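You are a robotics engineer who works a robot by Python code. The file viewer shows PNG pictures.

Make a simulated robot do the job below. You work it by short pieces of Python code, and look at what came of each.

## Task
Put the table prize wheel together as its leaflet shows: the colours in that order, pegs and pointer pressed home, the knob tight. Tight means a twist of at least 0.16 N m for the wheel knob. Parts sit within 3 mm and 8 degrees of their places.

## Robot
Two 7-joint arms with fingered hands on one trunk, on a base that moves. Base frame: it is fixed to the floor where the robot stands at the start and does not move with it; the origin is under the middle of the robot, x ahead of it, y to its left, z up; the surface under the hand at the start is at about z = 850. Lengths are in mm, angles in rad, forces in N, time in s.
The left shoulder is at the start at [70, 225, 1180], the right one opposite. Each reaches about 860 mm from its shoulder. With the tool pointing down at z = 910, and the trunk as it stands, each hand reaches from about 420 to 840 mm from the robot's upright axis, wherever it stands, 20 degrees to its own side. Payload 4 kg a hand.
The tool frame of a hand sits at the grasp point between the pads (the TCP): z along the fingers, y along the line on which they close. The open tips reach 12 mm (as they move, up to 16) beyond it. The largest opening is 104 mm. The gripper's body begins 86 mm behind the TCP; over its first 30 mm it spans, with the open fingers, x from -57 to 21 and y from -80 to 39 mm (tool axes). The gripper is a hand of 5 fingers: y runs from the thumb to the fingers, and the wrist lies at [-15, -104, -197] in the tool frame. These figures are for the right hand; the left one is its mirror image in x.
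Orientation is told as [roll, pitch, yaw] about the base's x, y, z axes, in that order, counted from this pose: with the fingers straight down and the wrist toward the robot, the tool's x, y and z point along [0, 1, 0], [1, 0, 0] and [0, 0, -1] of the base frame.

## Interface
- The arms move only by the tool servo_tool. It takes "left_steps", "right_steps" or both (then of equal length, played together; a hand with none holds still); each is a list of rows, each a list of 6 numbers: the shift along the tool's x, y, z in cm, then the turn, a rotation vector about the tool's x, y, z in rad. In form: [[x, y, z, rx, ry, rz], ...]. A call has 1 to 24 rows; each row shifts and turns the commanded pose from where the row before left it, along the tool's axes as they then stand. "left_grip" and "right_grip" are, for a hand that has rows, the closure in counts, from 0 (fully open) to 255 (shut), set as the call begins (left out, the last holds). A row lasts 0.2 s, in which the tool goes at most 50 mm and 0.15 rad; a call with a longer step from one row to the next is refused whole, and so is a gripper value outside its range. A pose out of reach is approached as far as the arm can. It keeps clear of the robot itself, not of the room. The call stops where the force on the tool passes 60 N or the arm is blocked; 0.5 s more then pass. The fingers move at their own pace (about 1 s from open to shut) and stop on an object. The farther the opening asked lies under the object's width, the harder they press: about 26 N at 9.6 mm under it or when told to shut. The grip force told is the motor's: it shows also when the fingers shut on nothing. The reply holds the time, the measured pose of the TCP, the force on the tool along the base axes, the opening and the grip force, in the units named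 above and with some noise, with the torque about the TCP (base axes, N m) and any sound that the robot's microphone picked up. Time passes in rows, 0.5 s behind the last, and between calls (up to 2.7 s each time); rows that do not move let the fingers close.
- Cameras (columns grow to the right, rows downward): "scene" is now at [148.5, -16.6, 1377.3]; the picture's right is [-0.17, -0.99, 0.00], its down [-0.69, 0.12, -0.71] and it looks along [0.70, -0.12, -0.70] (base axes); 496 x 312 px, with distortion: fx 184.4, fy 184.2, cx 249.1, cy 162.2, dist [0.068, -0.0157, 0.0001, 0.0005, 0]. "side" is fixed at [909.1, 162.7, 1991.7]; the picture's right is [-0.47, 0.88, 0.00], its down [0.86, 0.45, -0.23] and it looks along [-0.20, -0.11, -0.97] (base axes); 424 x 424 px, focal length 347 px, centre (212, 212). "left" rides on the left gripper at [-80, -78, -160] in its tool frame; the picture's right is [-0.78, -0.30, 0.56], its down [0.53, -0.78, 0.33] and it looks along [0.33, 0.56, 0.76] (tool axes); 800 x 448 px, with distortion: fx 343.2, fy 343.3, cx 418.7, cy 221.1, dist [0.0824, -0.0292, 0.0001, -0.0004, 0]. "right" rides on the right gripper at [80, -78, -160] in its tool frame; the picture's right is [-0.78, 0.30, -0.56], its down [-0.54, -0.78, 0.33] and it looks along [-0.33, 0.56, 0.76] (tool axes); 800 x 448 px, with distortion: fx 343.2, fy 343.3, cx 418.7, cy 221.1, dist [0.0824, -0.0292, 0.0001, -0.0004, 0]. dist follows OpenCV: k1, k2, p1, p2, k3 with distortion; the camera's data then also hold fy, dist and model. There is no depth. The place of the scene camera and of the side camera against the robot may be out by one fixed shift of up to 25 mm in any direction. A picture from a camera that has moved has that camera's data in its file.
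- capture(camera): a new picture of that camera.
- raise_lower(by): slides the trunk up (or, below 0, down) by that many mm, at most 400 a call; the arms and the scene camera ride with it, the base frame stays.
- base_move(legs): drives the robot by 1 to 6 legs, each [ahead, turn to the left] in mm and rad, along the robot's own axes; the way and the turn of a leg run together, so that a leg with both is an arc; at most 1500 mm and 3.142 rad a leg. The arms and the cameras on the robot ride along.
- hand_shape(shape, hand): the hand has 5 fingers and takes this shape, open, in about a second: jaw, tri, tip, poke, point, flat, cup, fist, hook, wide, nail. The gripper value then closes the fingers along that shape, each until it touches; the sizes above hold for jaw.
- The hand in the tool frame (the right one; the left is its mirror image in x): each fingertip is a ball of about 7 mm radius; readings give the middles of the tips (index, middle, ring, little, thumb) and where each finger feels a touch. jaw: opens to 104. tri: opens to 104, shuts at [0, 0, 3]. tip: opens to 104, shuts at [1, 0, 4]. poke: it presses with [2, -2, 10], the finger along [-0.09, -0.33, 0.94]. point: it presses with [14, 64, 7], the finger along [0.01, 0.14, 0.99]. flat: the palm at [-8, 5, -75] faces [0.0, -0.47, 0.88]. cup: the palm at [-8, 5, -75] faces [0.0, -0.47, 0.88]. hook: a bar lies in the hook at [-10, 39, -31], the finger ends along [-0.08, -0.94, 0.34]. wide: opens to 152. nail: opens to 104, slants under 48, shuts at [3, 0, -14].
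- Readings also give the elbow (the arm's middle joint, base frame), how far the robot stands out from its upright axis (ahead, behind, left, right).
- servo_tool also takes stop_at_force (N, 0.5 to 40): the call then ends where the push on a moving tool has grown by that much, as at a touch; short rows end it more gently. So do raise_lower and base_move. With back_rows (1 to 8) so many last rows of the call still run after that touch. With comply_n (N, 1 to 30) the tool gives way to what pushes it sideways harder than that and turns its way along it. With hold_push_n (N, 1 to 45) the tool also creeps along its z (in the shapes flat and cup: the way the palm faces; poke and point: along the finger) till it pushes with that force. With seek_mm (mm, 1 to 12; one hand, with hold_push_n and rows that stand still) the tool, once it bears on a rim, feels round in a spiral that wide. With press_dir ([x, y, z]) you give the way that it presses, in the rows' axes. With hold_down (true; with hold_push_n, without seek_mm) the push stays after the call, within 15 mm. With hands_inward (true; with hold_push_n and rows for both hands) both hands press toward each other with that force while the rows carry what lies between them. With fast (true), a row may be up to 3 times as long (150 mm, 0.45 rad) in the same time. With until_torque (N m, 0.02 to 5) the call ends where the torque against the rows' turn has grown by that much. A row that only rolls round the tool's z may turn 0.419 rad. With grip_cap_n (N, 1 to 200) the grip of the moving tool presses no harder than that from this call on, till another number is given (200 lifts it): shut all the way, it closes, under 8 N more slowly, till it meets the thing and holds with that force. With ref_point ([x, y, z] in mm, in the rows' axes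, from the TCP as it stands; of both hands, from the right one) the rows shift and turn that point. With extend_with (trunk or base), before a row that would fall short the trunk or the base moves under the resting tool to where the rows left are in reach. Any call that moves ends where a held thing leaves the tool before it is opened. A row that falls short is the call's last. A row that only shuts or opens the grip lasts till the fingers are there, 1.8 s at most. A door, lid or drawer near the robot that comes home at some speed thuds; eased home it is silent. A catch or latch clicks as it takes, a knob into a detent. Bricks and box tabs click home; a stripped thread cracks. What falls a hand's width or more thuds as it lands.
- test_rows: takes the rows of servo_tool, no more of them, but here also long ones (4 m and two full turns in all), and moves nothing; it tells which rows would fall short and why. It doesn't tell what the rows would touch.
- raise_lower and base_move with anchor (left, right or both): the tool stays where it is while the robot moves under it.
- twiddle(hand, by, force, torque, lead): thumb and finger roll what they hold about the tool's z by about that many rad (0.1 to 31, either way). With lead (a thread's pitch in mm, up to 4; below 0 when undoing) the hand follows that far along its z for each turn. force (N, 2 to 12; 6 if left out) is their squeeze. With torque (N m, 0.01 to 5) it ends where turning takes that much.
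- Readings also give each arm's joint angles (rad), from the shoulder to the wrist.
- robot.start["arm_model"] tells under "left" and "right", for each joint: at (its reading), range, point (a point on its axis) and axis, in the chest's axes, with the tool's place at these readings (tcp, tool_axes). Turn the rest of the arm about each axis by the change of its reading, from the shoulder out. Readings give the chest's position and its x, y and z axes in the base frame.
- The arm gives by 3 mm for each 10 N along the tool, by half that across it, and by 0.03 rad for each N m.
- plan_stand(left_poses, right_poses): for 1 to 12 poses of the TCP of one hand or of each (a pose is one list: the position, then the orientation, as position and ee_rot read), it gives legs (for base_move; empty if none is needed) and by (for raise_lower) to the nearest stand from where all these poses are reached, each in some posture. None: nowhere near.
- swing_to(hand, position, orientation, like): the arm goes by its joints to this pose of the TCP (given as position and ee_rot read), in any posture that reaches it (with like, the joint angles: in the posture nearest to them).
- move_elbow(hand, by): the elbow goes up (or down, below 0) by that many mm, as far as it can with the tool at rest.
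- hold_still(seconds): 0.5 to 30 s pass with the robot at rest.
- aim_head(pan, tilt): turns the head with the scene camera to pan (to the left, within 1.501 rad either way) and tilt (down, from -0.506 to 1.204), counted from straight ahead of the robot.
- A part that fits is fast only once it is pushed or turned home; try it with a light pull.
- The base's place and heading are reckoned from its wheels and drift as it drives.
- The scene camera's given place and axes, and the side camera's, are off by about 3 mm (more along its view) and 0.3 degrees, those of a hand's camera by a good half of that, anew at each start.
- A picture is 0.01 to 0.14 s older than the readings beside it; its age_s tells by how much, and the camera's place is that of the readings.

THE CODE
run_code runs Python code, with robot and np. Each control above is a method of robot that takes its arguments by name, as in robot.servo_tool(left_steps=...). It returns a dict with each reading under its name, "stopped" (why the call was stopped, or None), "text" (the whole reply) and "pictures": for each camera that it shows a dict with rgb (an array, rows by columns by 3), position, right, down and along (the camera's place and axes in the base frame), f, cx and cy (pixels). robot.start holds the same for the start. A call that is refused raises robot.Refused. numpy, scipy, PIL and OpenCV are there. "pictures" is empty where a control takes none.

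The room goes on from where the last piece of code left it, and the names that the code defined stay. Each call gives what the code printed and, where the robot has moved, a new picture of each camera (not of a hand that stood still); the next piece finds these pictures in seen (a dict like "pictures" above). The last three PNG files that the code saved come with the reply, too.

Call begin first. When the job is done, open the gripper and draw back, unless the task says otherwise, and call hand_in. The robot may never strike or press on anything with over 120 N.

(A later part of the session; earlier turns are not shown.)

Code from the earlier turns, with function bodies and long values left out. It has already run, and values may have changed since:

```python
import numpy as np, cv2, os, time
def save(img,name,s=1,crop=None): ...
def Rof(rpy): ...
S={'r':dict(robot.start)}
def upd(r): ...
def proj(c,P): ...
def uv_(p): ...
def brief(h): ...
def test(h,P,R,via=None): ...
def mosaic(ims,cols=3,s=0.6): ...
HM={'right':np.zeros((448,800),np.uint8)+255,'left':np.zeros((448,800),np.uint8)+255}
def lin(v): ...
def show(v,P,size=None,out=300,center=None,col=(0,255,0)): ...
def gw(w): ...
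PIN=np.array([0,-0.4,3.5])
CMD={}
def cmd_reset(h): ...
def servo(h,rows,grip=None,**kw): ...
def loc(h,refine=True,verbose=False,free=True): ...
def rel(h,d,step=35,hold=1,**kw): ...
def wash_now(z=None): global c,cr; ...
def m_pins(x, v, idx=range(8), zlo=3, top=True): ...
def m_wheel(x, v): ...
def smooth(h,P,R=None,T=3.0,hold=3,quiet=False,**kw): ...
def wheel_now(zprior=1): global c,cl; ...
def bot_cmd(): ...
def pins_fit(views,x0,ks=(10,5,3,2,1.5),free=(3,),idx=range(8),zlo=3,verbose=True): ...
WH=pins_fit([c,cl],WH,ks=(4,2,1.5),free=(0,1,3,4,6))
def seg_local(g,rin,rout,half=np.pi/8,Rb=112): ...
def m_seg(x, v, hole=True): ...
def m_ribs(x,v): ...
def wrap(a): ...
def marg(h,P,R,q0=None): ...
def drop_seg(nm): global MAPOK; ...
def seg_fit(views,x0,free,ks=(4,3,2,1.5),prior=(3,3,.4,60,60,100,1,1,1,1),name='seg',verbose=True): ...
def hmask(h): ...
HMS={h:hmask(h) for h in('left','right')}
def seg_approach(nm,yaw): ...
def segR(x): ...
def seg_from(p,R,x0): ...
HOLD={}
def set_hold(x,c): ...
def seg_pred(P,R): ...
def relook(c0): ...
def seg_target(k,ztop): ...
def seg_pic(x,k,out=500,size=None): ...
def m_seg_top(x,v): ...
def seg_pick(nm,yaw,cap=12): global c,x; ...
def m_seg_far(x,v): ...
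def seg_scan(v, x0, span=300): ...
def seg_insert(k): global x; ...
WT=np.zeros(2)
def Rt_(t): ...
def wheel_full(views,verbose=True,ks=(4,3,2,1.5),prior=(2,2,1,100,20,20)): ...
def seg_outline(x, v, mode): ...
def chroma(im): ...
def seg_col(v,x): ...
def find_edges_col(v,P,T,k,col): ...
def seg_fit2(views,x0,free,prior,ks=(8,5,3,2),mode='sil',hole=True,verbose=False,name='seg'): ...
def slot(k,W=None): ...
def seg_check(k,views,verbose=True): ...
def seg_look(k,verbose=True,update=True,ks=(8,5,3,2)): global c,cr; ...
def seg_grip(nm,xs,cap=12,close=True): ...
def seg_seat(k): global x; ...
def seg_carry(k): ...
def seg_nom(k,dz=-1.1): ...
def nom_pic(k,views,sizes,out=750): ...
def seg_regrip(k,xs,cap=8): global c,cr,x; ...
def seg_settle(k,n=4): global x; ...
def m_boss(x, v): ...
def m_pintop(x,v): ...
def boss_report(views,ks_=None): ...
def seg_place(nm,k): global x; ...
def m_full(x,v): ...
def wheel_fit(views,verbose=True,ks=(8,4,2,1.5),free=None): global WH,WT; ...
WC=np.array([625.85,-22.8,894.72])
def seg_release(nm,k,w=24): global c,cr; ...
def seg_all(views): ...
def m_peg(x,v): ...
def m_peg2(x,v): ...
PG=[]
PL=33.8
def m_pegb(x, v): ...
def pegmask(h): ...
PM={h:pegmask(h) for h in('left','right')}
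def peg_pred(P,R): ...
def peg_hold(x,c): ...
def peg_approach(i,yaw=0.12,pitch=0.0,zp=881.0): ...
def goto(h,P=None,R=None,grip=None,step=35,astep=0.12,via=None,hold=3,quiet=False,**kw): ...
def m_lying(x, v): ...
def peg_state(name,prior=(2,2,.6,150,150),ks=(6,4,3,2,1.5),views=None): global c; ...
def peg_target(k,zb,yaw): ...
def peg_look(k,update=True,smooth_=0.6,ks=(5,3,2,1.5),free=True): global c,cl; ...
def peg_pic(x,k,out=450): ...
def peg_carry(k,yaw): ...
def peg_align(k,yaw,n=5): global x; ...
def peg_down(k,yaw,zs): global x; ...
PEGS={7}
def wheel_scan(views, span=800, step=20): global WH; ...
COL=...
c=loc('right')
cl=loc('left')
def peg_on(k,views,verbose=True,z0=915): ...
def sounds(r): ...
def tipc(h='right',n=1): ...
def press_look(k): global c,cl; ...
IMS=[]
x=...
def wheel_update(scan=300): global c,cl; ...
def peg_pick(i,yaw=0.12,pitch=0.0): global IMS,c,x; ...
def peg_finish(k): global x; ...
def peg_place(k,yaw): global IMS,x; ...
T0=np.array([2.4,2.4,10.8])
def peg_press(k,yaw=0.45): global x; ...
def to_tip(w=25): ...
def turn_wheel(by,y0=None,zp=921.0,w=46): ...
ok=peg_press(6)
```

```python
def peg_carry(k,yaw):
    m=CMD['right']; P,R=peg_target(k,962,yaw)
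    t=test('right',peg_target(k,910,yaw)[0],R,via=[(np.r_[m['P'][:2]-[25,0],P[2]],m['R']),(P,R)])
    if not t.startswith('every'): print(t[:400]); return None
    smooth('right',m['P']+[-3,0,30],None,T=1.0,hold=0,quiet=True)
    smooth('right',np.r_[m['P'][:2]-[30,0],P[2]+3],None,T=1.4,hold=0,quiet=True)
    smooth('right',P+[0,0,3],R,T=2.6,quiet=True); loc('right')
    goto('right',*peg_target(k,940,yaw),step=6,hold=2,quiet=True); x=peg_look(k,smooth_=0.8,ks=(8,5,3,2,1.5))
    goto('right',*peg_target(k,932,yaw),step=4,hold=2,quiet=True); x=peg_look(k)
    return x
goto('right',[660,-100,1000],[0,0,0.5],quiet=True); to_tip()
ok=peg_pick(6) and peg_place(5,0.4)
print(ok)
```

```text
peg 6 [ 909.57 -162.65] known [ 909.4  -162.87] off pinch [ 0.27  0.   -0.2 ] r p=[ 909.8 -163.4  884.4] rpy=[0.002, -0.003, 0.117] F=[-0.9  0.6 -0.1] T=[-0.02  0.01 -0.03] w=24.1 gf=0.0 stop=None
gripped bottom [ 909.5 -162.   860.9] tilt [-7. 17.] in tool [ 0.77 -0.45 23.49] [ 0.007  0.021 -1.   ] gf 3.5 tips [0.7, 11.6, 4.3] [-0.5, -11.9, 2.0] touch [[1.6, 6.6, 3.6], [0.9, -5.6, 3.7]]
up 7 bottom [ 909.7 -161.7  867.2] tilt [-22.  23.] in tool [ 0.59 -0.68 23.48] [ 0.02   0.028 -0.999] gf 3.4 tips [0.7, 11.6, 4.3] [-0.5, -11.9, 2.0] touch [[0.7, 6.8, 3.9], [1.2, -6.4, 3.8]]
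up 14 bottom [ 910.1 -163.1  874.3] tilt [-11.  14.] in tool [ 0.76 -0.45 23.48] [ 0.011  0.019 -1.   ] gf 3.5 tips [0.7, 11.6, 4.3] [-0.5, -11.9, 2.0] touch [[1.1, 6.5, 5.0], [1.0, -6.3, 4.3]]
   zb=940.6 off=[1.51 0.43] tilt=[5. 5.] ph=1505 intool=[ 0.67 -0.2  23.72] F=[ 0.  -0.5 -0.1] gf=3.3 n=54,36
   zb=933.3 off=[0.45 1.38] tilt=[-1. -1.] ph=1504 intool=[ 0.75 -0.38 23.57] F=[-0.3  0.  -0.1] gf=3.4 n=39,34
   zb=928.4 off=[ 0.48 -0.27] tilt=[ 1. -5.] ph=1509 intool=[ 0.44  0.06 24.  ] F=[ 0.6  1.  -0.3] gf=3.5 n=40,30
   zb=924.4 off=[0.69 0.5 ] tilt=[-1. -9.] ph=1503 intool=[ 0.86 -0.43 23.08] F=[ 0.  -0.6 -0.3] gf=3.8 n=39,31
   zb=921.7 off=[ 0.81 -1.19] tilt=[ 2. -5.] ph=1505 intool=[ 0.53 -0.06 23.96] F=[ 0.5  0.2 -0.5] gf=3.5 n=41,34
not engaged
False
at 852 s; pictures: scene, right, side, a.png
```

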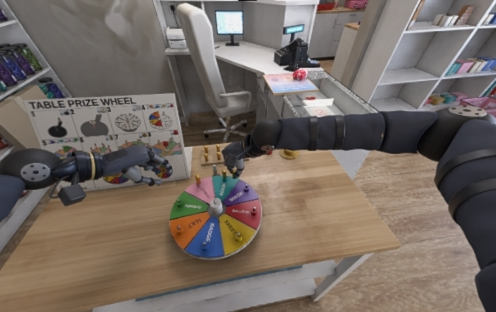

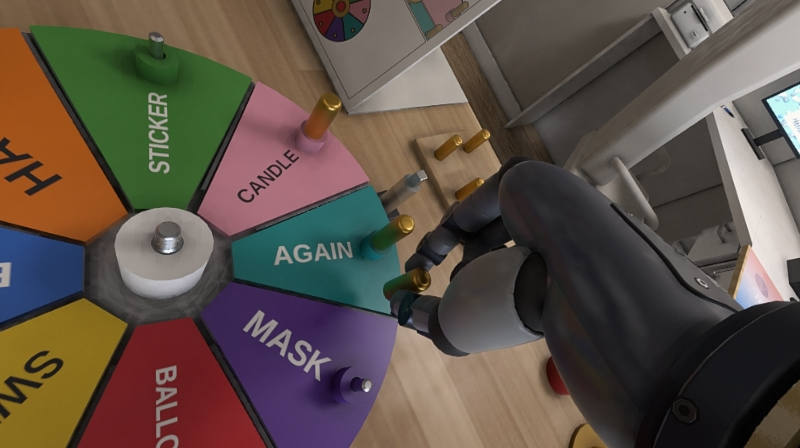

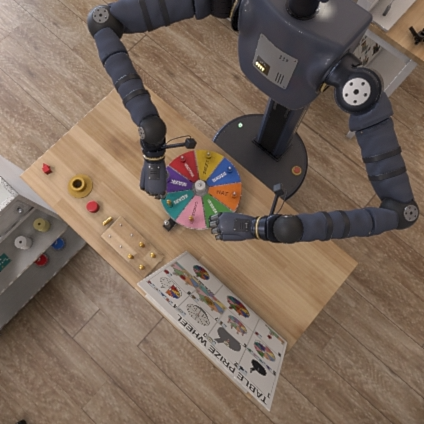

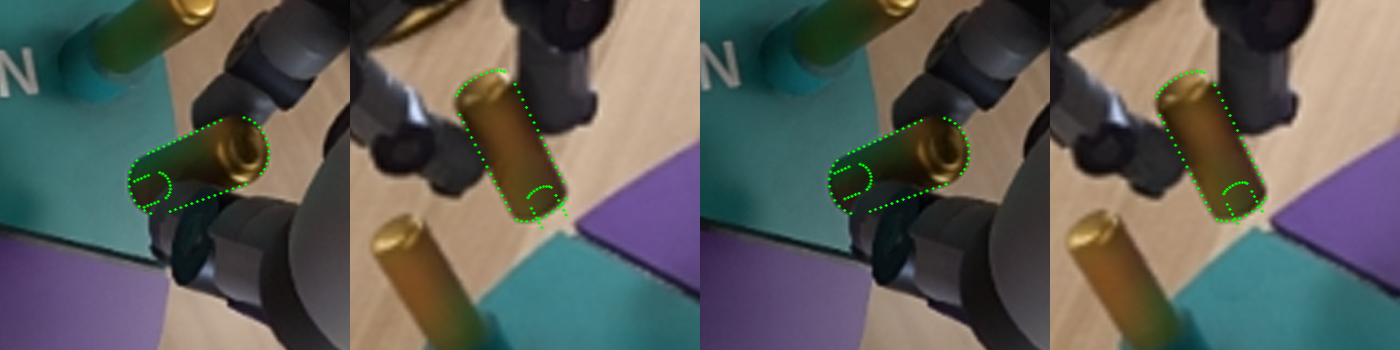

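```python
rel('right',[0,0,20],step=4,quiet=True)
def wheel_update(scan=300):
    global c,cl
    c=loc('right'); c['mask']=PM['right']; cl=loc('left'); cl['mask']=HMS['left']; ph=WH[3]; s=wheel_scan([c,cl],span=3140,step=40)
    s=wheel_scan([c,cl],span=60,step=10); print('   colour score',round(float(s),3),'moved',round(WH[3]-ph))
def wheel_scan(views,span=800,step=20):
    global WH
    best_=None
    for ph in WH[3]+np.arange(-span,span+1,step):
        s=0;n=0
        for v in views:
            P=np.array([[WC[0]+r*np.cos(ph/1000+k*np.pi/4+da),WC[1]+r*np.sin(ph/1000+k*np.pi/4+da),899.5] for k in range(8) for r in(85,125) for da in(-.35,-.32,-.28,-.2,.2,.28,.32,.35)]); ks=np.repeat(np.arange(8),16)
            u=proj(v,P); ok=(u[:,0]>1)&(u[:,0]<798)&(u[:,1]>1)&(u[:,1]<446)&((P-v['position'])@v['along']>30); u=u[ok].astype(int); ks=ks[ok]; M=v.get('mask',HM[v['hand']])[u[:,1],u[:,0]]>0
            ch=chroma(lin(v)[u[M,1],u[M,0]]); d=np.linalg.norm(ch-COL[ks[M]],axis=1); s+=np.minimum(d,0.15).sum(); n+=len(d)
        if n>8 and (best_ is None or s/n<best_[0]): best_=(s/n,ph)
    WH[3]=best_[1]
    if span<200: wheel_fit(views,ks=(10,5))
    return best_[0]
wheel_update(); print([ (k,slot(k)[0][:2].round()) for k in range(8)])
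save(np.hstack([show(v,m_full(np.r_[WH[:4],WT],v)[0],size=s,out=700,center=WC+[30,-30,10]) for v,s in((c,520),(cl,400))]),'a.png')
```

```text
wheel [ 625.66  -23.01  894.41 1027.96    1.85   -1.11]
   colour score 0.056 moved -477
[(0, array([683.,  73.])), (1, array([599.,  86.])), (2, array([530.,  35.])), (3, array([517., -50.])), (4, array([ 568., -119.])), (5, array([ 652., -132.])), (6, array([721., -81.])), (7, array([734.,   4.]))]
at 854 s; pictures: scene, right, side, a.png
```

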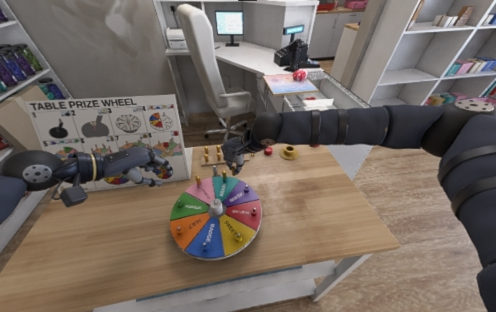

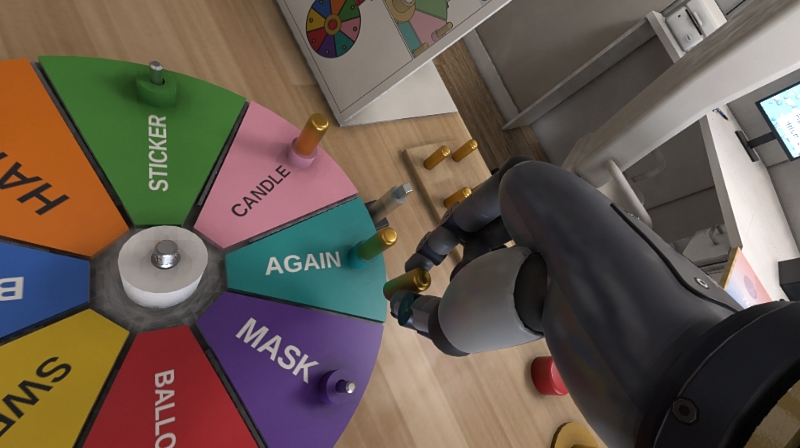

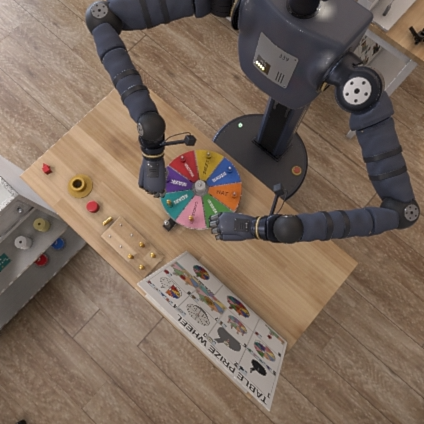

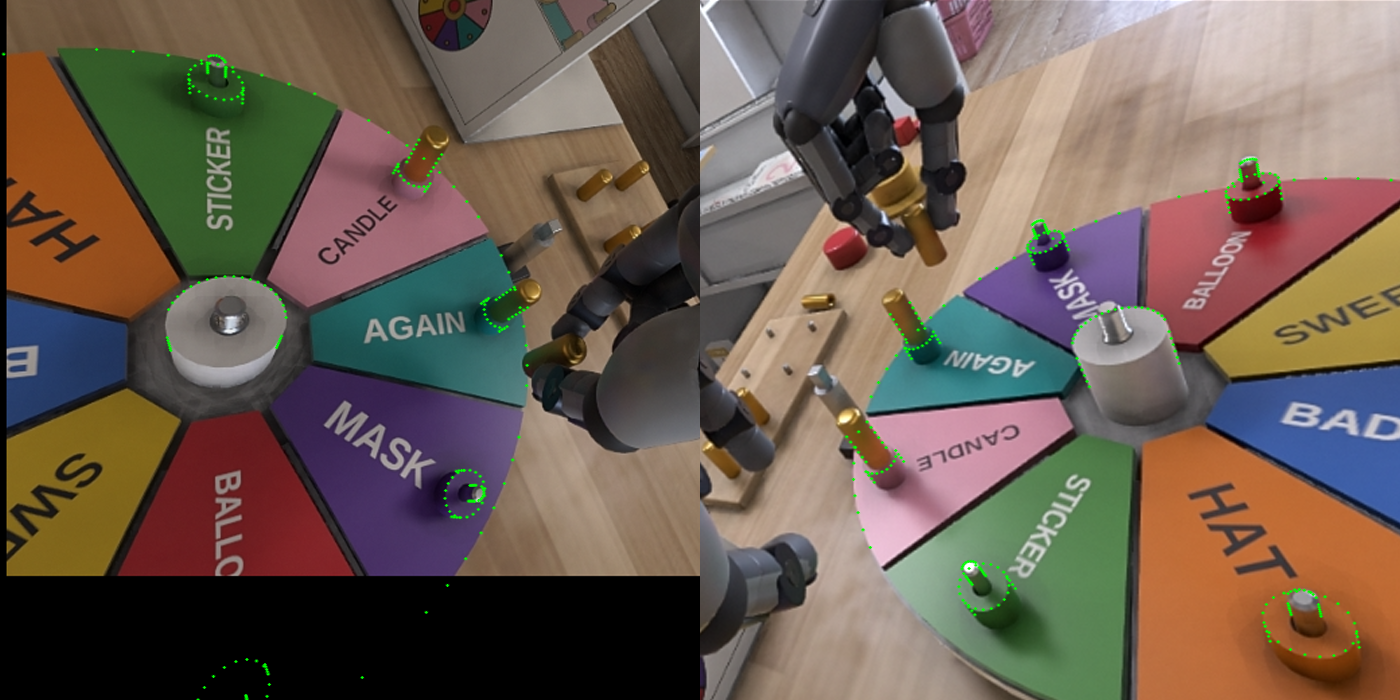

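```python
def peg_over(k,yaw):
    global x
    goto('right',*peg_target(k,940,yaw),step=8,hold=2,quiet=True); x=peg_look(k,smooth_=0.8,ks=(8,5,3,2,1.5))
    goto('right',*peg_target(k,932,yaw),step=4,hold=2,quiet=True); x=peg_look(k)
def peg_put(k,yaw):
    global x,IMS
    peg_align(k,yaw); IMS=[]
    peg_down(k,yaw,(924.5,922.5)); p,a=slot(k)
    if p[2]+31.6-x[2]<1.6 or np.linalg.norm(x[:2]-p[:2])>0.9: print('not engaged'); save(mosaic(IMS,2,1),'a.png'); return False
    return peg_finish(k)
smooth('right',*peg_target(5,945,0.5),T=1.6,quiet=True); loc('right'); peg_over(5,0.5)
ok=peg_put(5,0.5) and peg_press(5); print(ok)
```

```text
zb=939.6 off=[ 0.3  -0.56] tilt=[-2.  4.] ph=1027 intool=[ 0.6  -0.22 23.99] F=[-0.7  1.1 -0.7] gf=3.7 n=34,38
   zb=931.9 off=[0.15 0.62] tilt=[-7. -2.] ph=1027 intool=[ 0.96 -0.61 22.93] F=[0.2 0.3 0.4] gf=4.2 n=32,38
   zb=929.0 off=[0.37 0.85] tilt=[ 5. -2.] ph=1026 intool=[ 0.91 -0.55 23.29] F=[ 0.3  0.9 -1.2] gf=3.8 n=28,39
   zb=929.6 off=[ 0.28 -0.19] tilt=[ 3. -2.] ph=1027 intool=[ 0.75 -0.38 23.52] F=[-0.5  0.2 -0.3] gf=3.7 n=35,37
   zb=925.4 off=[ 0.02 -0.04] tilt=[-1.  1.] ph=1027 intool=[ 0.75 -0.52 23.47] F=[-0.2 -0.4 -0.2] gf=3.9 n=29,37
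   zb=924.3 off=[ 0.06 -0.13] tilt=[32.  9.] ph=1027 intool=[ 1.28 -0.16 23.63] F=[-0.2  0.5  0.9] gf=3.6 n=31,39
not engaged
False
at 861 s; pictures: scene, right, side, a.png
```

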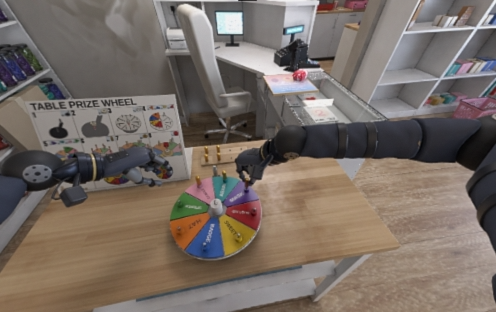

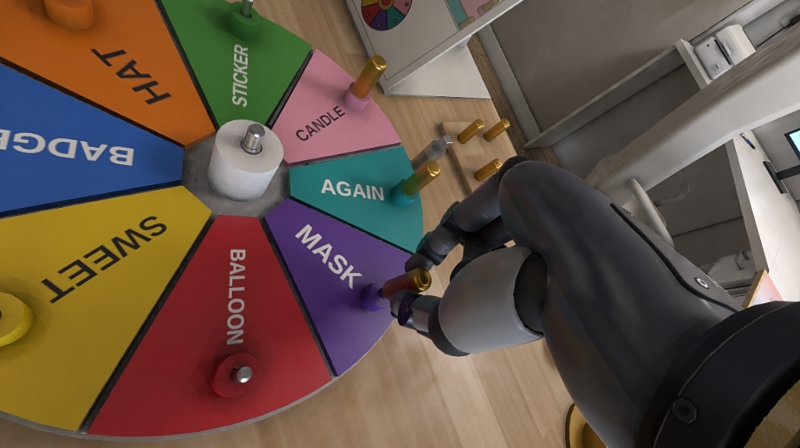

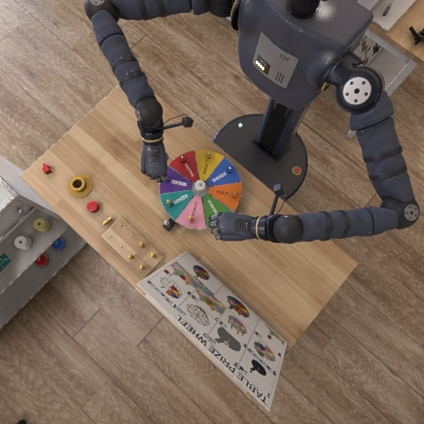

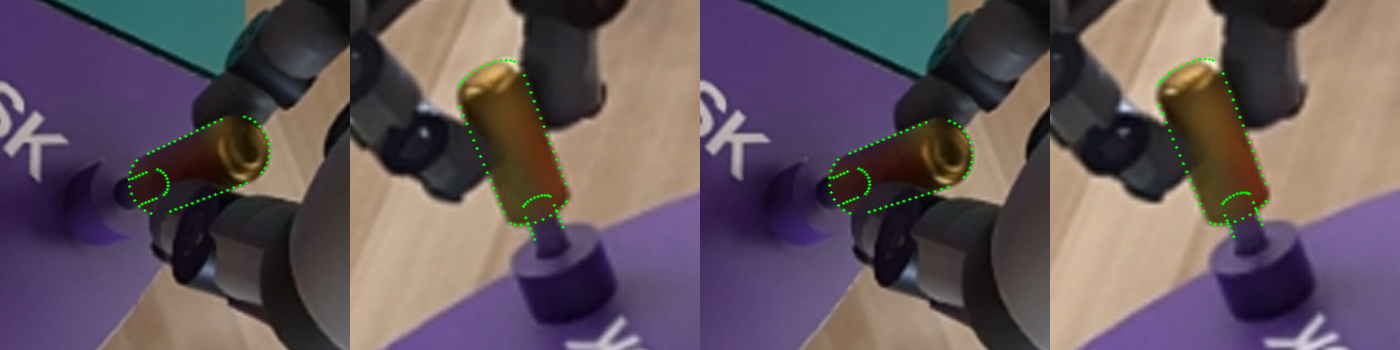

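```python
def peg_put(k,yaw):
    global x,IMS
    peg_align(k,yaw); IMS=[]
    peg_down(k,yaw,(924.5,922.0)); p,a=slot(k)
    if p[2]+31.6-x[2]<0.8 or np.linalg.norm(x[:2]-p[:2])>0.8: print('not engaged'); save(mosaic(IMS,2,1),'a.png'); return False
    return peg_finish(k)
def peg_place(k,yaw):
    global x
    x=peg_carry(k,yaw)
    return x is not None and peg_put(k,yaw)
ok=peg_finish(5) and peg_press(5); print(ok)
if ok:
    to_tip(); ok=peg_pick(1) and peg_place(4,0.7) and peg_press(4,0.7); print(ok)
```

```text
zb=921.9 off=[0.   0.06] tilt=[-50. -44.] ph=1028 intool=[-0.62 -0.12 23.17] F=[ 1.  -0.6  2.3] gf=3.0 n=28,35
   zb=919.2 off=[ 0.08 -0.12] tilt=[-54. -20.] ph=1033 intool=[-0.73 -0.67 22.84] F=[0.  0.1 3.2] gf=4.0 n=30,38
   zb=918.2 off=[ 0.07 -0.06] tilt=[-40. -13.] ph=1036 intool=[-0.36 -0.77 22.22] F=[-0.2 -0.9  4.5] gf=3.2 n=32,39
   zb=916.8 off=[ 0.34 -0.12] tilt=[-31. -12.] ph=1038 intool=[-0.84 -0.31 21.57] F=[ 0.3 -1.   6.3] gf=3.6 n=27,37
depth 8.1 on True
   wheel [ 625.59  -22.39  894.71 1036.52    3.13    0.55]
   colour score 0.049 moved -2
   peg 5: gap 4.93 off [ 0.18 -0.31] tilt [-32.  -9.]
   wheel [ 625.77  -22.27  894.59 1036.86    2.93   -0.29]
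   colour score 0.049 moved 0
   peg 5: gap 5.06 off [ 0.13 -0.28] tilt [-41. -15.]
   F=[-0.3, -0.4, 7.64] gap=0.02 pegtop=945.4 tcpz=956.6 tip-peg=[-1.2  0.4  8.1] wheel=[ 625.7  -22.4  894.7 1043.3   14.5    7.1] ['heard: snap']
   wheel [ 625.55  -22.32  894.69 1062.17    3.91   -0.03]
   colour score 0.051 moved 19
   peg 5: gap 0.32 off [ 0.05 -0.24] tilt [-8. 20.]
pressed 5 ['heard: snap']
True
peg 1 [ 873.34 -102.11] known [ 873.4  -101.96] off pinch [0.35 0.29 1.02] r p=[ 872.6 -101.5  885.6] rpy=[0.002, -0.002, 0.121] F=[-0.3 -0.2 -0.1] T=[ 0.03 -0.02  0.02] w=27.1 gf=0.0 stop=None
gripped bottom [ 872.7 -102.1  861. ] tilt [8. 6.] in tool [ 0.48 -0.6  24.71] [-0.01   0.006 -1.   ] gf 3.5 tips [1.0, 10.8, 4.3] [-0.5, -12.9, 3.6] touch [[0.4, 5.9, 4.4], [0.4, -7.8, 2.9]]
up 7 bottom [ 872.8 -101.9  865.7] tilt [ 16. -13.] in tool [ 0.86 -0.23 24.7 ] [-0.015 -0.014 -1.   ] gf 4.5 tips [0.4, 12.2, 3.5] [-0.5, -12.9, 3.6] touch [[0.5, 5.6, 3.9], [0.8, -6.5, 3.1]]
up 14 bottom [ 871.7 -102.   873. ] tilt [ 1. -2.] in tool [ 0.81 -0.52 24.69] [-0.002 -0.001 -1.   ] gf 2.8 tips [0.4, 12.2, 3.5] [1.1, -13.2, 2.8] touch [[1.7, 6.5, 3.7], [0.2, -5.3, 2.4]]
   zb=939.7 off=[-0.28 -0.51] tilt=[-27.   4.] ph=1063 intool=[ 0.95 -0.55 24.42] F=[0.5 0.  0. ] gf=3.4 n=84,39
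   zb=931.9 off=[-0.11 -0.14] tilt=[-2.  4.] ph=1062 intool=[ 0.87 -0.41 24.5 ] F=[ 0.  -0.3  0.1] gf=3.6 n=75,34
   zb=928.1 off=[0.78 0.53] tilt=[4. 4.] ph=1062 intool=[ 0.62 -0.1  24.75] F=[ 0.  -1.  -0.2] gf=3.9 n=71,37
   zb=928.4 off=[ 0.56 -0.37] tilt=[  8. -16.] ph=1062 intool=[ 0.1   0.06 24.98] F=[-0.7  0.5  0.2] gf=3.8 n=73,33
   zb=925.0 off=[-0.15 -0.56] tilt=[23. 14.] ph=1063 intool=[ 0.83 -0.35 24.7 ] F=[-0.4 -0.3  0.3] gf=3.5 n=64,32
   zb=923.8 off=[-0.06 -0.42] tilt=[-4. 20.] ph=1065 intool=[ 0.57 -0.7  24.22] F=[-0.4 -0.4  0.5] gf=3.7 n=67,35
   zb=921.8 off=[-0.11 -0.2 ] tilt=[ 1. 11.] ph=1061 intool=[ 0.89 -0.62 23.35] F=[ 0.5 -0.7  3.2] gf=3.9 n=58,42
   zb=918.5 off=[-0.01 -0.83] tilt=[-10.  -4.] ph=1057 intool=[-0.09  0.18 24.34] F=[ 0.4 -0.5  2.3] gf=3.9 n=56,35
   zb=917.9 off=[-0.06 -0.28] tilt=[-8.  3.] ph=1054 intool=[ 0.48 -0.56 22.52] F=[ 0.3 -0.9  3.6] gf=3.6 n=63,38
depth 6.7 on True
   wheel [ 626.08  -22.12  894.72 1053.1     5.33    0.7 ]
   colour score 0.049 moved -1
   peg 4: gap 6.28 off [ 0.04 -0.3 ] tilt [-5.  9.]
   wheel [ 626.02  -22.17  894.72 1053.17    5.18    1.31]
   colour score 0.049 moved 0
   peg 4: gap 6.41 off [-0.   -0.09] tilt [2. 9.]
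   F=[0.18, -0.68, 7.55] gap=0.24 pegtop=944.8 tcpz=955.8 tip-peg=[-0.6 -2.4  7.6] wheel=[ 625.9  -22.4  894.8 1048.9   18.8  -14.5] ['heard: snap']
   wheel [ 626.    -22.25  894.67 1057.99    2.63   -0.12]
   colour score 0.049 moved 9
   peg 4: gap 0.24 off [-0.03 -0.35] tilt [3. 3.]
pressed 4 ['heard: snap']
True
at 927 s; pictures: scene, right, side, a.png
```

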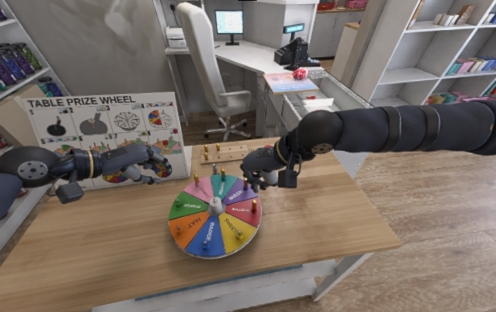

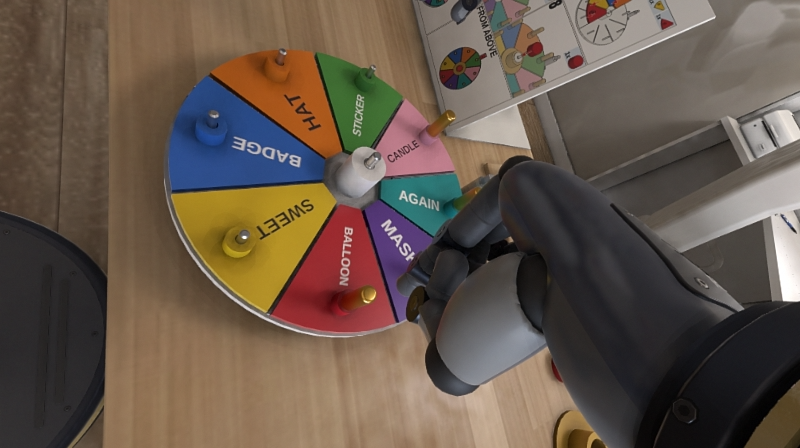

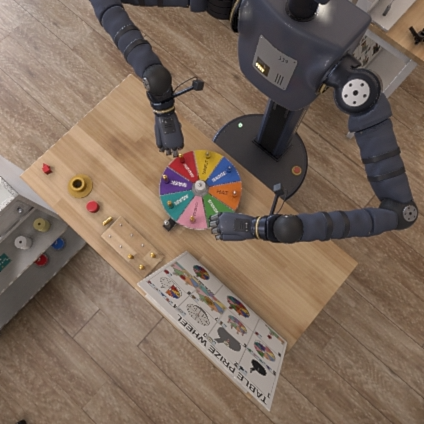

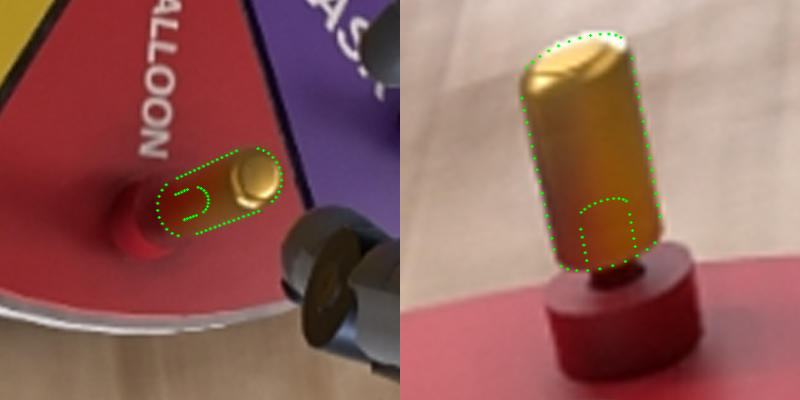

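```python
import time, inspect
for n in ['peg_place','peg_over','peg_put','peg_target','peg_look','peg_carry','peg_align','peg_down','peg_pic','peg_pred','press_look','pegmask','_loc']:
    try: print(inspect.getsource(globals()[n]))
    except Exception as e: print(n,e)
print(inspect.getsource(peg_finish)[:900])
save(np.vstack([seen['right']['rgb']]) if 'right' in seen else robot.capture(camera='right')['pictures']['right']['rgb'],'a.png')
```

```text
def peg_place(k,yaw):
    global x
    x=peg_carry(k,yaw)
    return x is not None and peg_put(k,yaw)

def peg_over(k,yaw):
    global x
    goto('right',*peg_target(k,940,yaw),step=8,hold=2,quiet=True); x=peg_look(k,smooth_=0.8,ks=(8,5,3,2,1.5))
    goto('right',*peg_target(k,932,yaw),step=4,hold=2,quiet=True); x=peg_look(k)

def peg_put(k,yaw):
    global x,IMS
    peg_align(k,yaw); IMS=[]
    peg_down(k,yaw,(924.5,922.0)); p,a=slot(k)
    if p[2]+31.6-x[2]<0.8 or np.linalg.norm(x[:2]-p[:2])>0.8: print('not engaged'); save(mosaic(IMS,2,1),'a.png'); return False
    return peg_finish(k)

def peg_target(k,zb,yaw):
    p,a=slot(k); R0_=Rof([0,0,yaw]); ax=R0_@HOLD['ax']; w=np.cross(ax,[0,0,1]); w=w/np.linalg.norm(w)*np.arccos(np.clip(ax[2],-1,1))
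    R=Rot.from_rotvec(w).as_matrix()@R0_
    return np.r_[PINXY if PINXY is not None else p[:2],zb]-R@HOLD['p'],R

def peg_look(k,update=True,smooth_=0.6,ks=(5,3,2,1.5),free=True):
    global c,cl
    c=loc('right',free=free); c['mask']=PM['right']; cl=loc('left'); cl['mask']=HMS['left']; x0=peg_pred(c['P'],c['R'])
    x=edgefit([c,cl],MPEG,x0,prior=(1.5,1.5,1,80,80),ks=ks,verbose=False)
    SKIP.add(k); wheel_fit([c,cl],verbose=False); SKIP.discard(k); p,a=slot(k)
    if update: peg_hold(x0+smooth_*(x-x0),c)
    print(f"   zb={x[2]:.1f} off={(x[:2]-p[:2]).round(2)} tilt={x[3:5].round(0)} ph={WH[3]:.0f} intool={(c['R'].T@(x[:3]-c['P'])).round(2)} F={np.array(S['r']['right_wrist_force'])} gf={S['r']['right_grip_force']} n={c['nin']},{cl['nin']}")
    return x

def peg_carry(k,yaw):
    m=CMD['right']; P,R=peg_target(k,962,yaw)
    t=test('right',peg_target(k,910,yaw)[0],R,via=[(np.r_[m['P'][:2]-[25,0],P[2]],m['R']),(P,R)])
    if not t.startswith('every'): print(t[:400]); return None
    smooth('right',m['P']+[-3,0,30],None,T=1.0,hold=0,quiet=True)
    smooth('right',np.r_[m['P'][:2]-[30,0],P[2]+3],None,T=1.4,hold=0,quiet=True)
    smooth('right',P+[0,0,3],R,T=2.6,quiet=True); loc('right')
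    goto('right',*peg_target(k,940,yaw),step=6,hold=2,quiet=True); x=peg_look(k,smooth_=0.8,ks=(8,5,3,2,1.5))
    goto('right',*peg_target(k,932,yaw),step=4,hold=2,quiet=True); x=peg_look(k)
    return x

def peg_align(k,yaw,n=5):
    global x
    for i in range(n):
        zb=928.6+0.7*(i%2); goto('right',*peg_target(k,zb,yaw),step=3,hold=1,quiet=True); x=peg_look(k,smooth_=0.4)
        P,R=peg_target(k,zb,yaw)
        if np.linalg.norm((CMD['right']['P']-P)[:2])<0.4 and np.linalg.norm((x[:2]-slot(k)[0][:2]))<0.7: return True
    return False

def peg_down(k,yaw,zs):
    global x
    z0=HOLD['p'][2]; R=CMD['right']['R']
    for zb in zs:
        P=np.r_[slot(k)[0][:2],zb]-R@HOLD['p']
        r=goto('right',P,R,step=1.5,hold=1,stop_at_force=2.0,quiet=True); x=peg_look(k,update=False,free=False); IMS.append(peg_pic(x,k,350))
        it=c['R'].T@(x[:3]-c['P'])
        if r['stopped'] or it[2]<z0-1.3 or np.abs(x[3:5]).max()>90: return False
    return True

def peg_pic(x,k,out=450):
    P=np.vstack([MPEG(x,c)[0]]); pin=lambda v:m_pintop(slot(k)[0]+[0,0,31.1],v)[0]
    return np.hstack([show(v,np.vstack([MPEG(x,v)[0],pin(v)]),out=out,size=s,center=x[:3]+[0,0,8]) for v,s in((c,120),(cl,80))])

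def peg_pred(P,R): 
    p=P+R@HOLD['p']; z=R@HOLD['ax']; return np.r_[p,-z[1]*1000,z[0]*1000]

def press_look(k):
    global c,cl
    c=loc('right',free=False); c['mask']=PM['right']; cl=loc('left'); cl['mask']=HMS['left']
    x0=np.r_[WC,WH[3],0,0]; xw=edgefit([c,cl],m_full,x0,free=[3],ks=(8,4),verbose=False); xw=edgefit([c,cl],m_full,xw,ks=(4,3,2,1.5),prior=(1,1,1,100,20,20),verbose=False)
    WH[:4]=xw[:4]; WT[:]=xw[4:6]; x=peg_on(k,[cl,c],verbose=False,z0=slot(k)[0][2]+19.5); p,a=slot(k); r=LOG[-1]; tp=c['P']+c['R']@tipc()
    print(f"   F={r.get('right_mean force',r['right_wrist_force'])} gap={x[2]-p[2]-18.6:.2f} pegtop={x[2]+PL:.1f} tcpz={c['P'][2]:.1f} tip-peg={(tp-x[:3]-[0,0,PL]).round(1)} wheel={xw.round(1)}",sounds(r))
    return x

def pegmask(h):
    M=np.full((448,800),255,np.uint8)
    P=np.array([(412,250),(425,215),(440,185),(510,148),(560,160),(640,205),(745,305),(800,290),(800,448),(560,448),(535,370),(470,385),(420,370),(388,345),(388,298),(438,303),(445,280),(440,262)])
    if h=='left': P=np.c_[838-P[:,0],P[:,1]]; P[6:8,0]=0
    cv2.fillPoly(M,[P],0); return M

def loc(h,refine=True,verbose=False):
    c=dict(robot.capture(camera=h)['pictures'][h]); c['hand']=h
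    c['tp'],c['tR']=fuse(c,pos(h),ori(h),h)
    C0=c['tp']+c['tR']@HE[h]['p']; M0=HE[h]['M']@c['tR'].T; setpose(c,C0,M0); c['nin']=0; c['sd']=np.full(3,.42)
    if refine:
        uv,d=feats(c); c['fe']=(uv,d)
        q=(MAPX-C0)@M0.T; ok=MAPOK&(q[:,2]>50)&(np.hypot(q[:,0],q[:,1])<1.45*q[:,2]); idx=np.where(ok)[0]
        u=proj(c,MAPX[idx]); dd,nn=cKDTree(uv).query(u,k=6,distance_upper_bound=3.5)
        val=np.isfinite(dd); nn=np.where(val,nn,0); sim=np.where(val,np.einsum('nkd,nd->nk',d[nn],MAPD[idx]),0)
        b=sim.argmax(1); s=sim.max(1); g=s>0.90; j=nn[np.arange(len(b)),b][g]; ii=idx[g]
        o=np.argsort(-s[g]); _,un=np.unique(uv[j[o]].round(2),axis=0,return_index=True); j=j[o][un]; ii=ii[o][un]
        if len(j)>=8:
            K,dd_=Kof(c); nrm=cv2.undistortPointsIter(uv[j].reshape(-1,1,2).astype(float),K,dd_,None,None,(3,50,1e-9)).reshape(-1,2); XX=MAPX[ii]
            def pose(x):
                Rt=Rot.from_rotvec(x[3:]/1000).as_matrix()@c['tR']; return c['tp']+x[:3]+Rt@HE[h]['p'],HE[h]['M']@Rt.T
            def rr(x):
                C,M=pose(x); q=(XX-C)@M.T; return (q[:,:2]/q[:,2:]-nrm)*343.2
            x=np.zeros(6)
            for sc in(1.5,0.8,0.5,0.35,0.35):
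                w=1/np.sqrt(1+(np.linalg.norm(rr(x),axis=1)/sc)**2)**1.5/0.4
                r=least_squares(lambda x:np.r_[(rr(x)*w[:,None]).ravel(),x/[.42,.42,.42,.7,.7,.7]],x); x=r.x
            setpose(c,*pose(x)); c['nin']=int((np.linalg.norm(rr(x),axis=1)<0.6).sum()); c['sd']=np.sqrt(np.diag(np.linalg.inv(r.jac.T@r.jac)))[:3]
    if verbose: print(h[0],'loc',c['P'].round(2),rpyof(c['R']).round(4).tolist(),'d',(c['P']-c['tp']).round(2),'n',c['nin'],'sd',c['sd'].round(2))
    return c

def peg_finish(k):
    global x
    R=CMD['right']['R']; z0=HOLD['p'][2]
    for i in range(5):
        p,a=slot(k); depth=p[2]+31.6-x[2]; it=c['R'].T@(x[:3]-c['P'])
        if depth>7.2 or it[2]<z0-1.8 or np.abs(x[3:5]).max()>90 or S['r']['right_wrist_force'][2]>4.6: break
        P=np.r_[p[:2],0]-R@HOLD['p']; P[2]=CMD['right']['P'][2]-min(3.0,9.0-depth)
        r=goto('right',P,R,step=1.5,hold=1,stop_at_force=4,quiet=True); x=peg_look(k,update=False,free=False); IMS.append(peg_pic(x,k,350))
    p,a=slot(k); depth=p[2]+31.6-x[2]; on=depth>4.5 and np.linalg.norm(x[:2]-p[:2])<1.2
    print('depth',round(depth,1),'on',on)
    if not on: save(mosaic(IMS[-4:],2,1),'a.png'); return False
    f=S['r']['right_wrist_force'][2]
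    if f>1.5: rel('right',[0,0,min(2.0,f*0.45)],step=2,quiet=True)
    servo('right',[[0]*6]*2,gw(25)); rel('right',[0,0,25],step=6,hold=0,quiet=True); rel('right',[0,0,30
at 927 s; pictures: a.png
```

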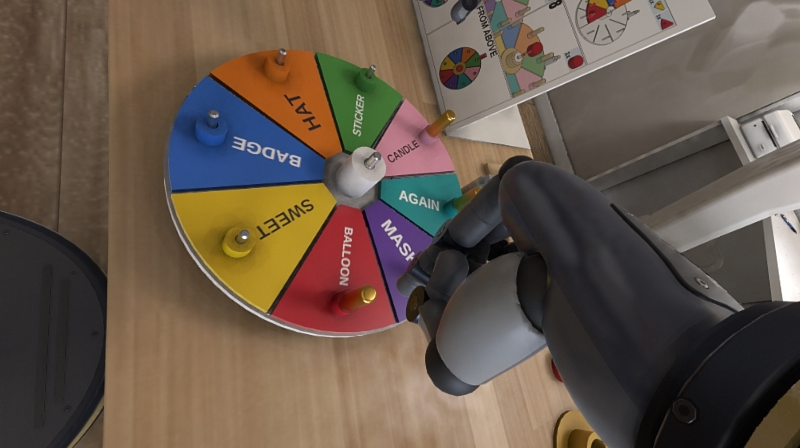

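```python
turn_wheel(1.57)
print(WH[:4]); 
for k in range(4): print(k,slot(k)[0].round(1),round(wrap(slot(k)[1]),2))
```

```text
r p=[626.7 -24.3 923.7] rpy=[0.001, 0.001, -0.292] F=[ 0.1 -0.6  0.1] T=[ 0.    0.01 -0.04] w=26.5 gf=7.1 stop=None
r p=[626.4 -22.7 925.2] rpy=[0.002, -0.001, 1.282] F=[3.2 1.1 0.8] T=[ 0.05 -0.01 -0.01] w=20.9 gf=7.3 stop=None
   wheel [ 625.29  -22.55  894.74 2675.96    0.18    3.82]
   colour score 0.062 moved 48
[ 625.286  -22.546  894.737 2675.956]
0 [525.5  27.7 895.1] 2.68
1 [519.2 -57.7 895.1] -2.82
2 [ 575.2 -122.5  894.9] -2.04
3 [ 660.6 -128.7  894.6] -1.25
at 948 s; pictures: scene, right, side
```

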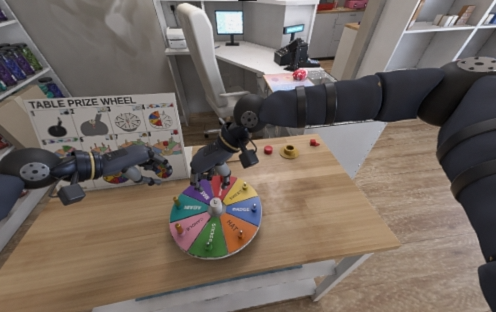

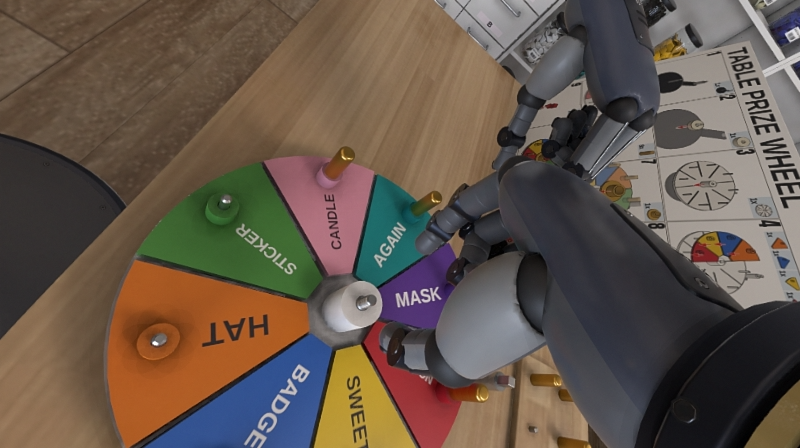

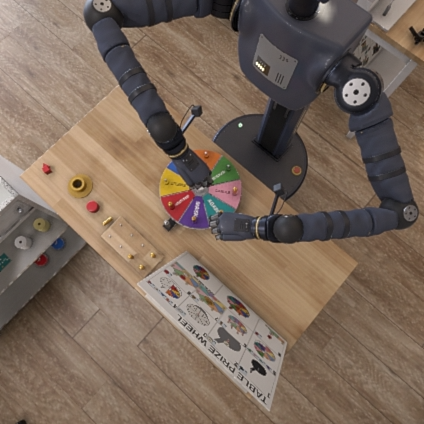

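```python
wheel_update()
to_tip(25)
for i,(yw,pt) in ((0,(0.12,0)),(5,(0.12,-0.1)),(4,(0.12,-0.15)),(4,(0.0,-0.15)),(4,(0.12,-0.2))):
    R=Rof([0,pt,yw]); P=np.r_[PG[i][:2],881]-R@PIN
    print(i,yw,pt,test('right',P,R,via=[(P+[-25,0,94],R)])[:200])
ok=peg_pick(0); print(ok); save(mosaic(IMS,3,1),'a.png')
```

```text
wheel [ 625.3   -22.52  894.79 2675.82    0.41    4.24]
   colour score 0.063 moved 0
0 0.12 0 every row is in reach
right fingertips at the last pose, as now bent (base frame): [[905.0, -51.0, 878.0], [883.0, -63.0, 929.0], [882.0, -79.0, 937.0], [882.0, -90.0, 944.0], [866.0, -56.0, 879.0]]
5 0.12 -0.1 every row is in reach
right fingertips at the last pose, as now bent (base frame): [[941.0, -112.0, 880.0], [914.0, -124.0, 929.0], [912.0, -141.0, 937.0], [912.0, -152.0, 943.0], [902.0, -117.0, 878.
4 0.12 -0.15 every row is in reach
right fingertips at the last pose, as now bent (base frame): [[953.0, -64.0, 881.0], [924.0, -76.0, 928.0], [922.0, -93.0, 936.0], [921.0, -104.0, 943.0], [915.0, -68.0, 876.0]]
4 0.0 -0.15 every row is in reach
right fingertips at the last pose, as now bent (base frame): [[953.0, -66.0, 881.0], [923.0, -75.0, 928.0], [919.0, -91.0, 936.0], [917.0, -102.0, 943.0], [915.0, -66.0, 876.0]]
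4 0.12 -0.2 every row is in reach
right fingertips at the last pose, as now bent (base frame): [[953.0, -64.0, 882.0], [922.0, -77.0, 928.0], [919.0, -93.0, 935.0], [918.0, -104.0, 942.0], [915.0, -68.0, 875.0]]
peg 0 [885.81 -53.11] known [885.83 -53.64] off pinch [ 0.24 -0.26  0.36] r p=[886.4 -53.2 884.6] rpy=[-0.005, -0.004, 0.115] F=[ 0.1 -0.4 -0.8] T=[ 0.01 -0.01 -0.02] w=24.2 gf=0.1 stop=None
gripped bottom [885.3 -53.4 861.2] tilt [-7. 10.] in tool [-0.26 -0.76 24.05] [ 0.     0.015 -1.   ] gf 3.8 tips [0.7, 10.4, 4.0] [0.6, -12.5, 2.9] touch [[-0.3, 5.9, 4.3], [-0.3, -6.3, 2.4]]
up 7 bottom [884.9 -53.7 868. ] tilt [ 6. 21.] in tool [ 0.1  -0.89 24.04] [-0.013  0.026 -1.   ] gf 4.0 tips [1.3, 12.1, 4.8] [0.6, -12.5, 2.9] touch [[0.6, 7.1, 4.3], [0.1, -5.9, 3.1]]
up 14 bottom [885.2 -53.1 873.8] tilt [-1. 13.] in tool [-0.14 -0.69 24.02] [-0.004  0.019 -1.   ] gf 3.6 tips [1.3, 12.1, 4.8] [0.6, -12.5, 2.9] touch [[0.1, 7.5, 3.7], [-0.4, -5.8, 3.5]]
True
at 962 s; pictures: scene, right, side, a.png
```

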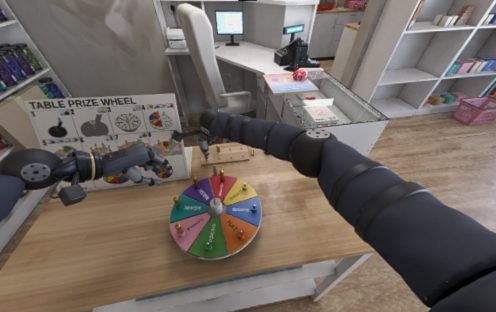

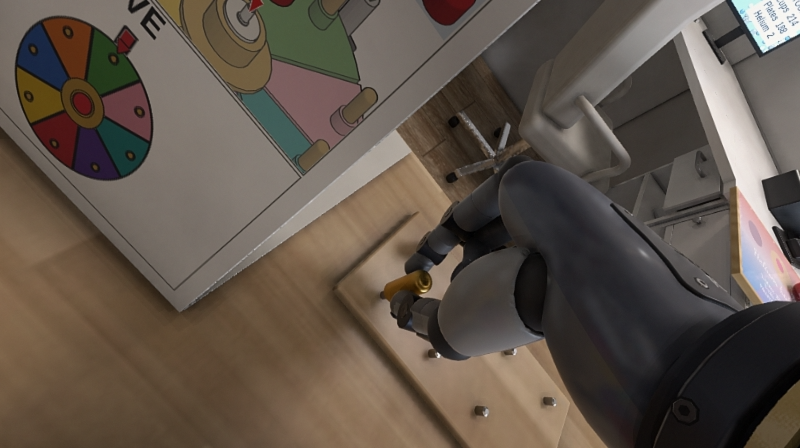

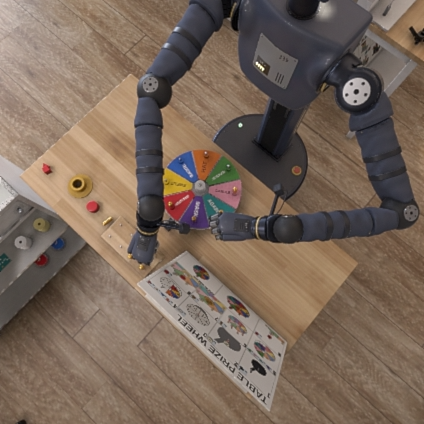

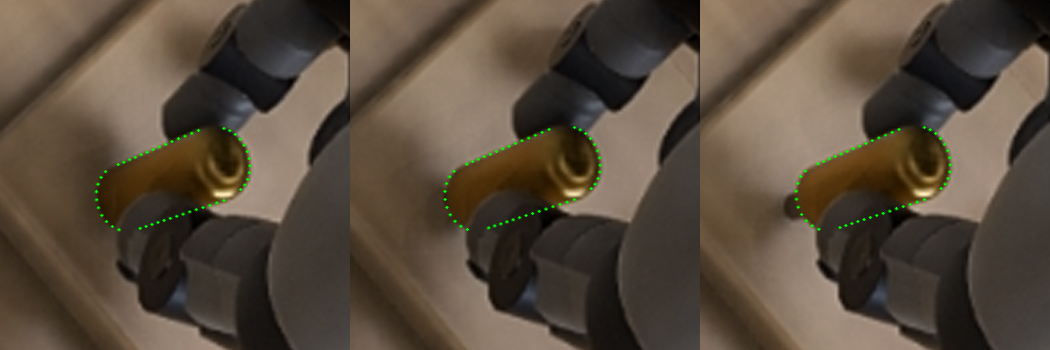

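```python
WC[:2]=[625.35,-22.55]
ok=peg_place(3,0.5); print(ok)
```

```text
zb=938.9 off=[1.17 1.29] tilt=[-6.  2.] ph=2673 intool=[-0.12 -0.85 23.67] F=[ 0.8 -0.5 -0.1] gf=3.5 n=43,32
   zb=931.6 off=[ 0.88 -0.1 ] tilt=[-5.  6.] ph=2673 intool=[-0.35 -0.59 24.27] F=[ 1.  -0.1 -0.4] gf=3.9 n=42,33
   zb=927.6 off=[0.65 0.6 ] tilt=[4. 2.] ph=2674 intool=[-0.38 -0.54 24.26] F=[ 0.6  0.4 -0.4] gf=3.7 n=34,35
   zb=929.4 off=[ 0.3 -0.1] tilt=[1. 8.] ph=2673 intool=[-0.17 -0.86 24.02] F=[-0.3  0.9  0. ] gf=2.7 n=40,35
   zb=925.4 off=[ 0.12 -0.23] tilt=[-20. -12.] ph=2675 intool=[-1.4  -0.19 24.85] F=[-0.6 -1.2 -0.8] gf=4.0 n=35,34
   zb=924.2 off=[-0.03  0.18] tilt=[-49. -36.] ph=2673 intool=[-1.6  -0.65 23.53] F=[ 0.2 -0.4  0.4] gf=3.4 n=38,38
   zb=921.6 off=[0.03 0.02] tilt=[-41. -12.] ph=2675 intool=[-1.37 -0.84 23.56] F=[-0.8  0.1  3.5] gf=3.0 n=33,40
   zb=918.7 off=[0.   0.09] tilt=[  2. -11.] ph=2672 intool=[-0.47 -0.47 23.3 ] F=[ 0.4 -0.3  4.2] gf=3.0 n=35,40
   zb=917.6 off=[0.09 0.05] tilt=[17.  3.] ph=2668 intool=[-0.2  -0.57 22.72] F=[0.2 0.2 3.9] gf=2.9 n=32,40
   zb=917.3 off=[0.06 0.05] tilt=[14.  8.] ph=2664 intool=[-0.66 -0.45 20.84] F=[0.2 0.  5.4] gf=3.6 n=32,31
depth 7.1 on True
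   wheel [ 625.56  -22.52  894.67 2649.43    2.96    6.41]
   colour score 0.06 moved -14
   peg 3: gap 5.77 off [ 0.17 -0.08] tilt [-14.   4.]
True
at 982 s; pictures: scene, right, side, a.png
```

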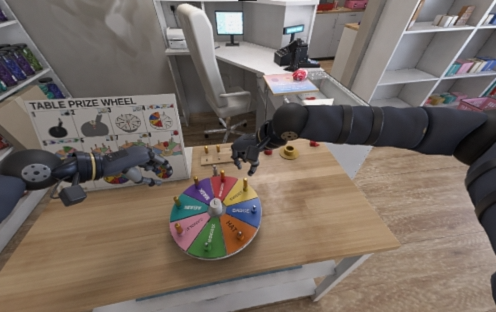

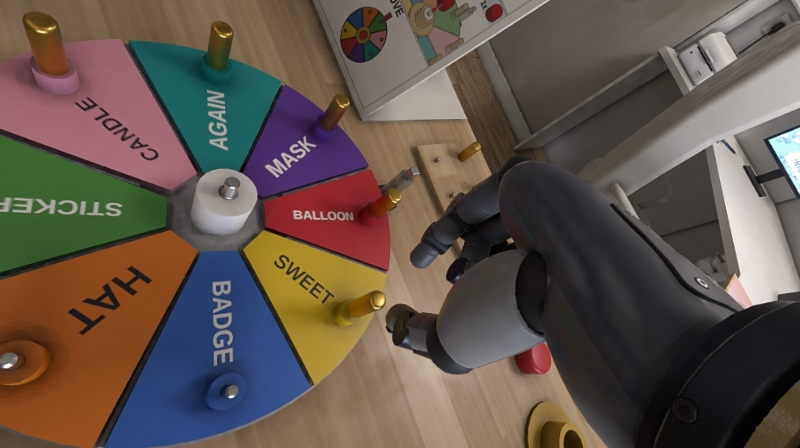

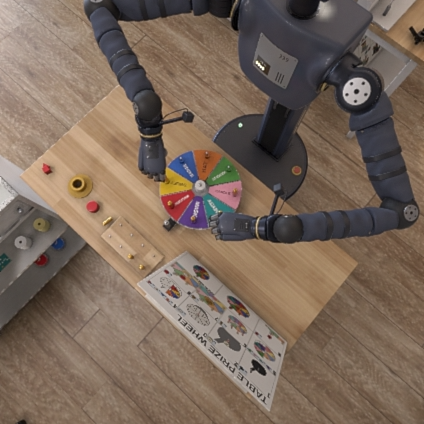

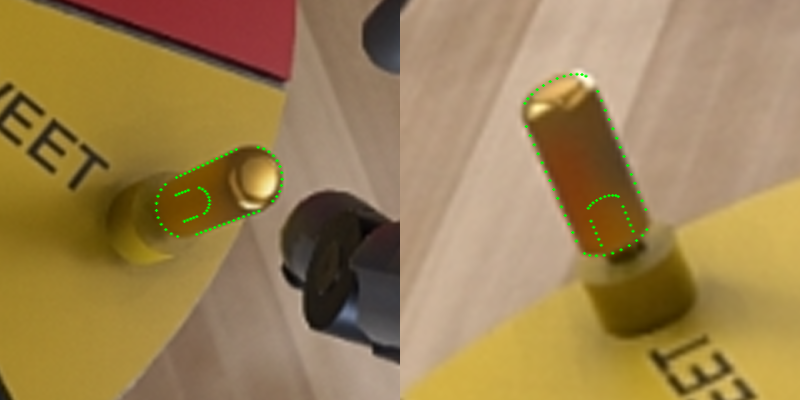

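```python
ok=peg_press(3,0.5); print(ok); save(peg_pic(x,3,400),'a.png')
```

```text
wheel [ 625.51  -22.57  894.72 2649.59    2.88    5.81]
   colour score 0.058 moved 0
   peg 3: gap 5.70 off [ 0.21 -0.18] tilt [-14.   5.]
   F=[0.19, -0.6, 10.41] gap=4.74 pegtop=949.7 tcpz=958.6 tip-peg=[-2.4 -1.4  6.8] wheel=[ 625.8  -22.5  895.1 2632.9   20.1   11.7] []
  [cmd off by [1.  0.4 7.7] ]
   F=[-0.59, -1.48, 12.74] gap=1.65 pegtop=946.8 tcpz=958.0 tip-peg=[-1.5  0.4  7.3] wheel=[ 625.6  -22.4  895.2 2667.3   17.9   15.6] ['heard: snap']
   wheel [ 625.44  -22.46  894.89 2710.73    0.49    6.25]
   colour score 0.06 moved 43
   peg 3: gap 1.55 off [-0.02 -0.08] tilt [-26.   3.]
pressed 3 ['heard: snap']
True
at 994 s; pictures: scene, right, side, a.png
```

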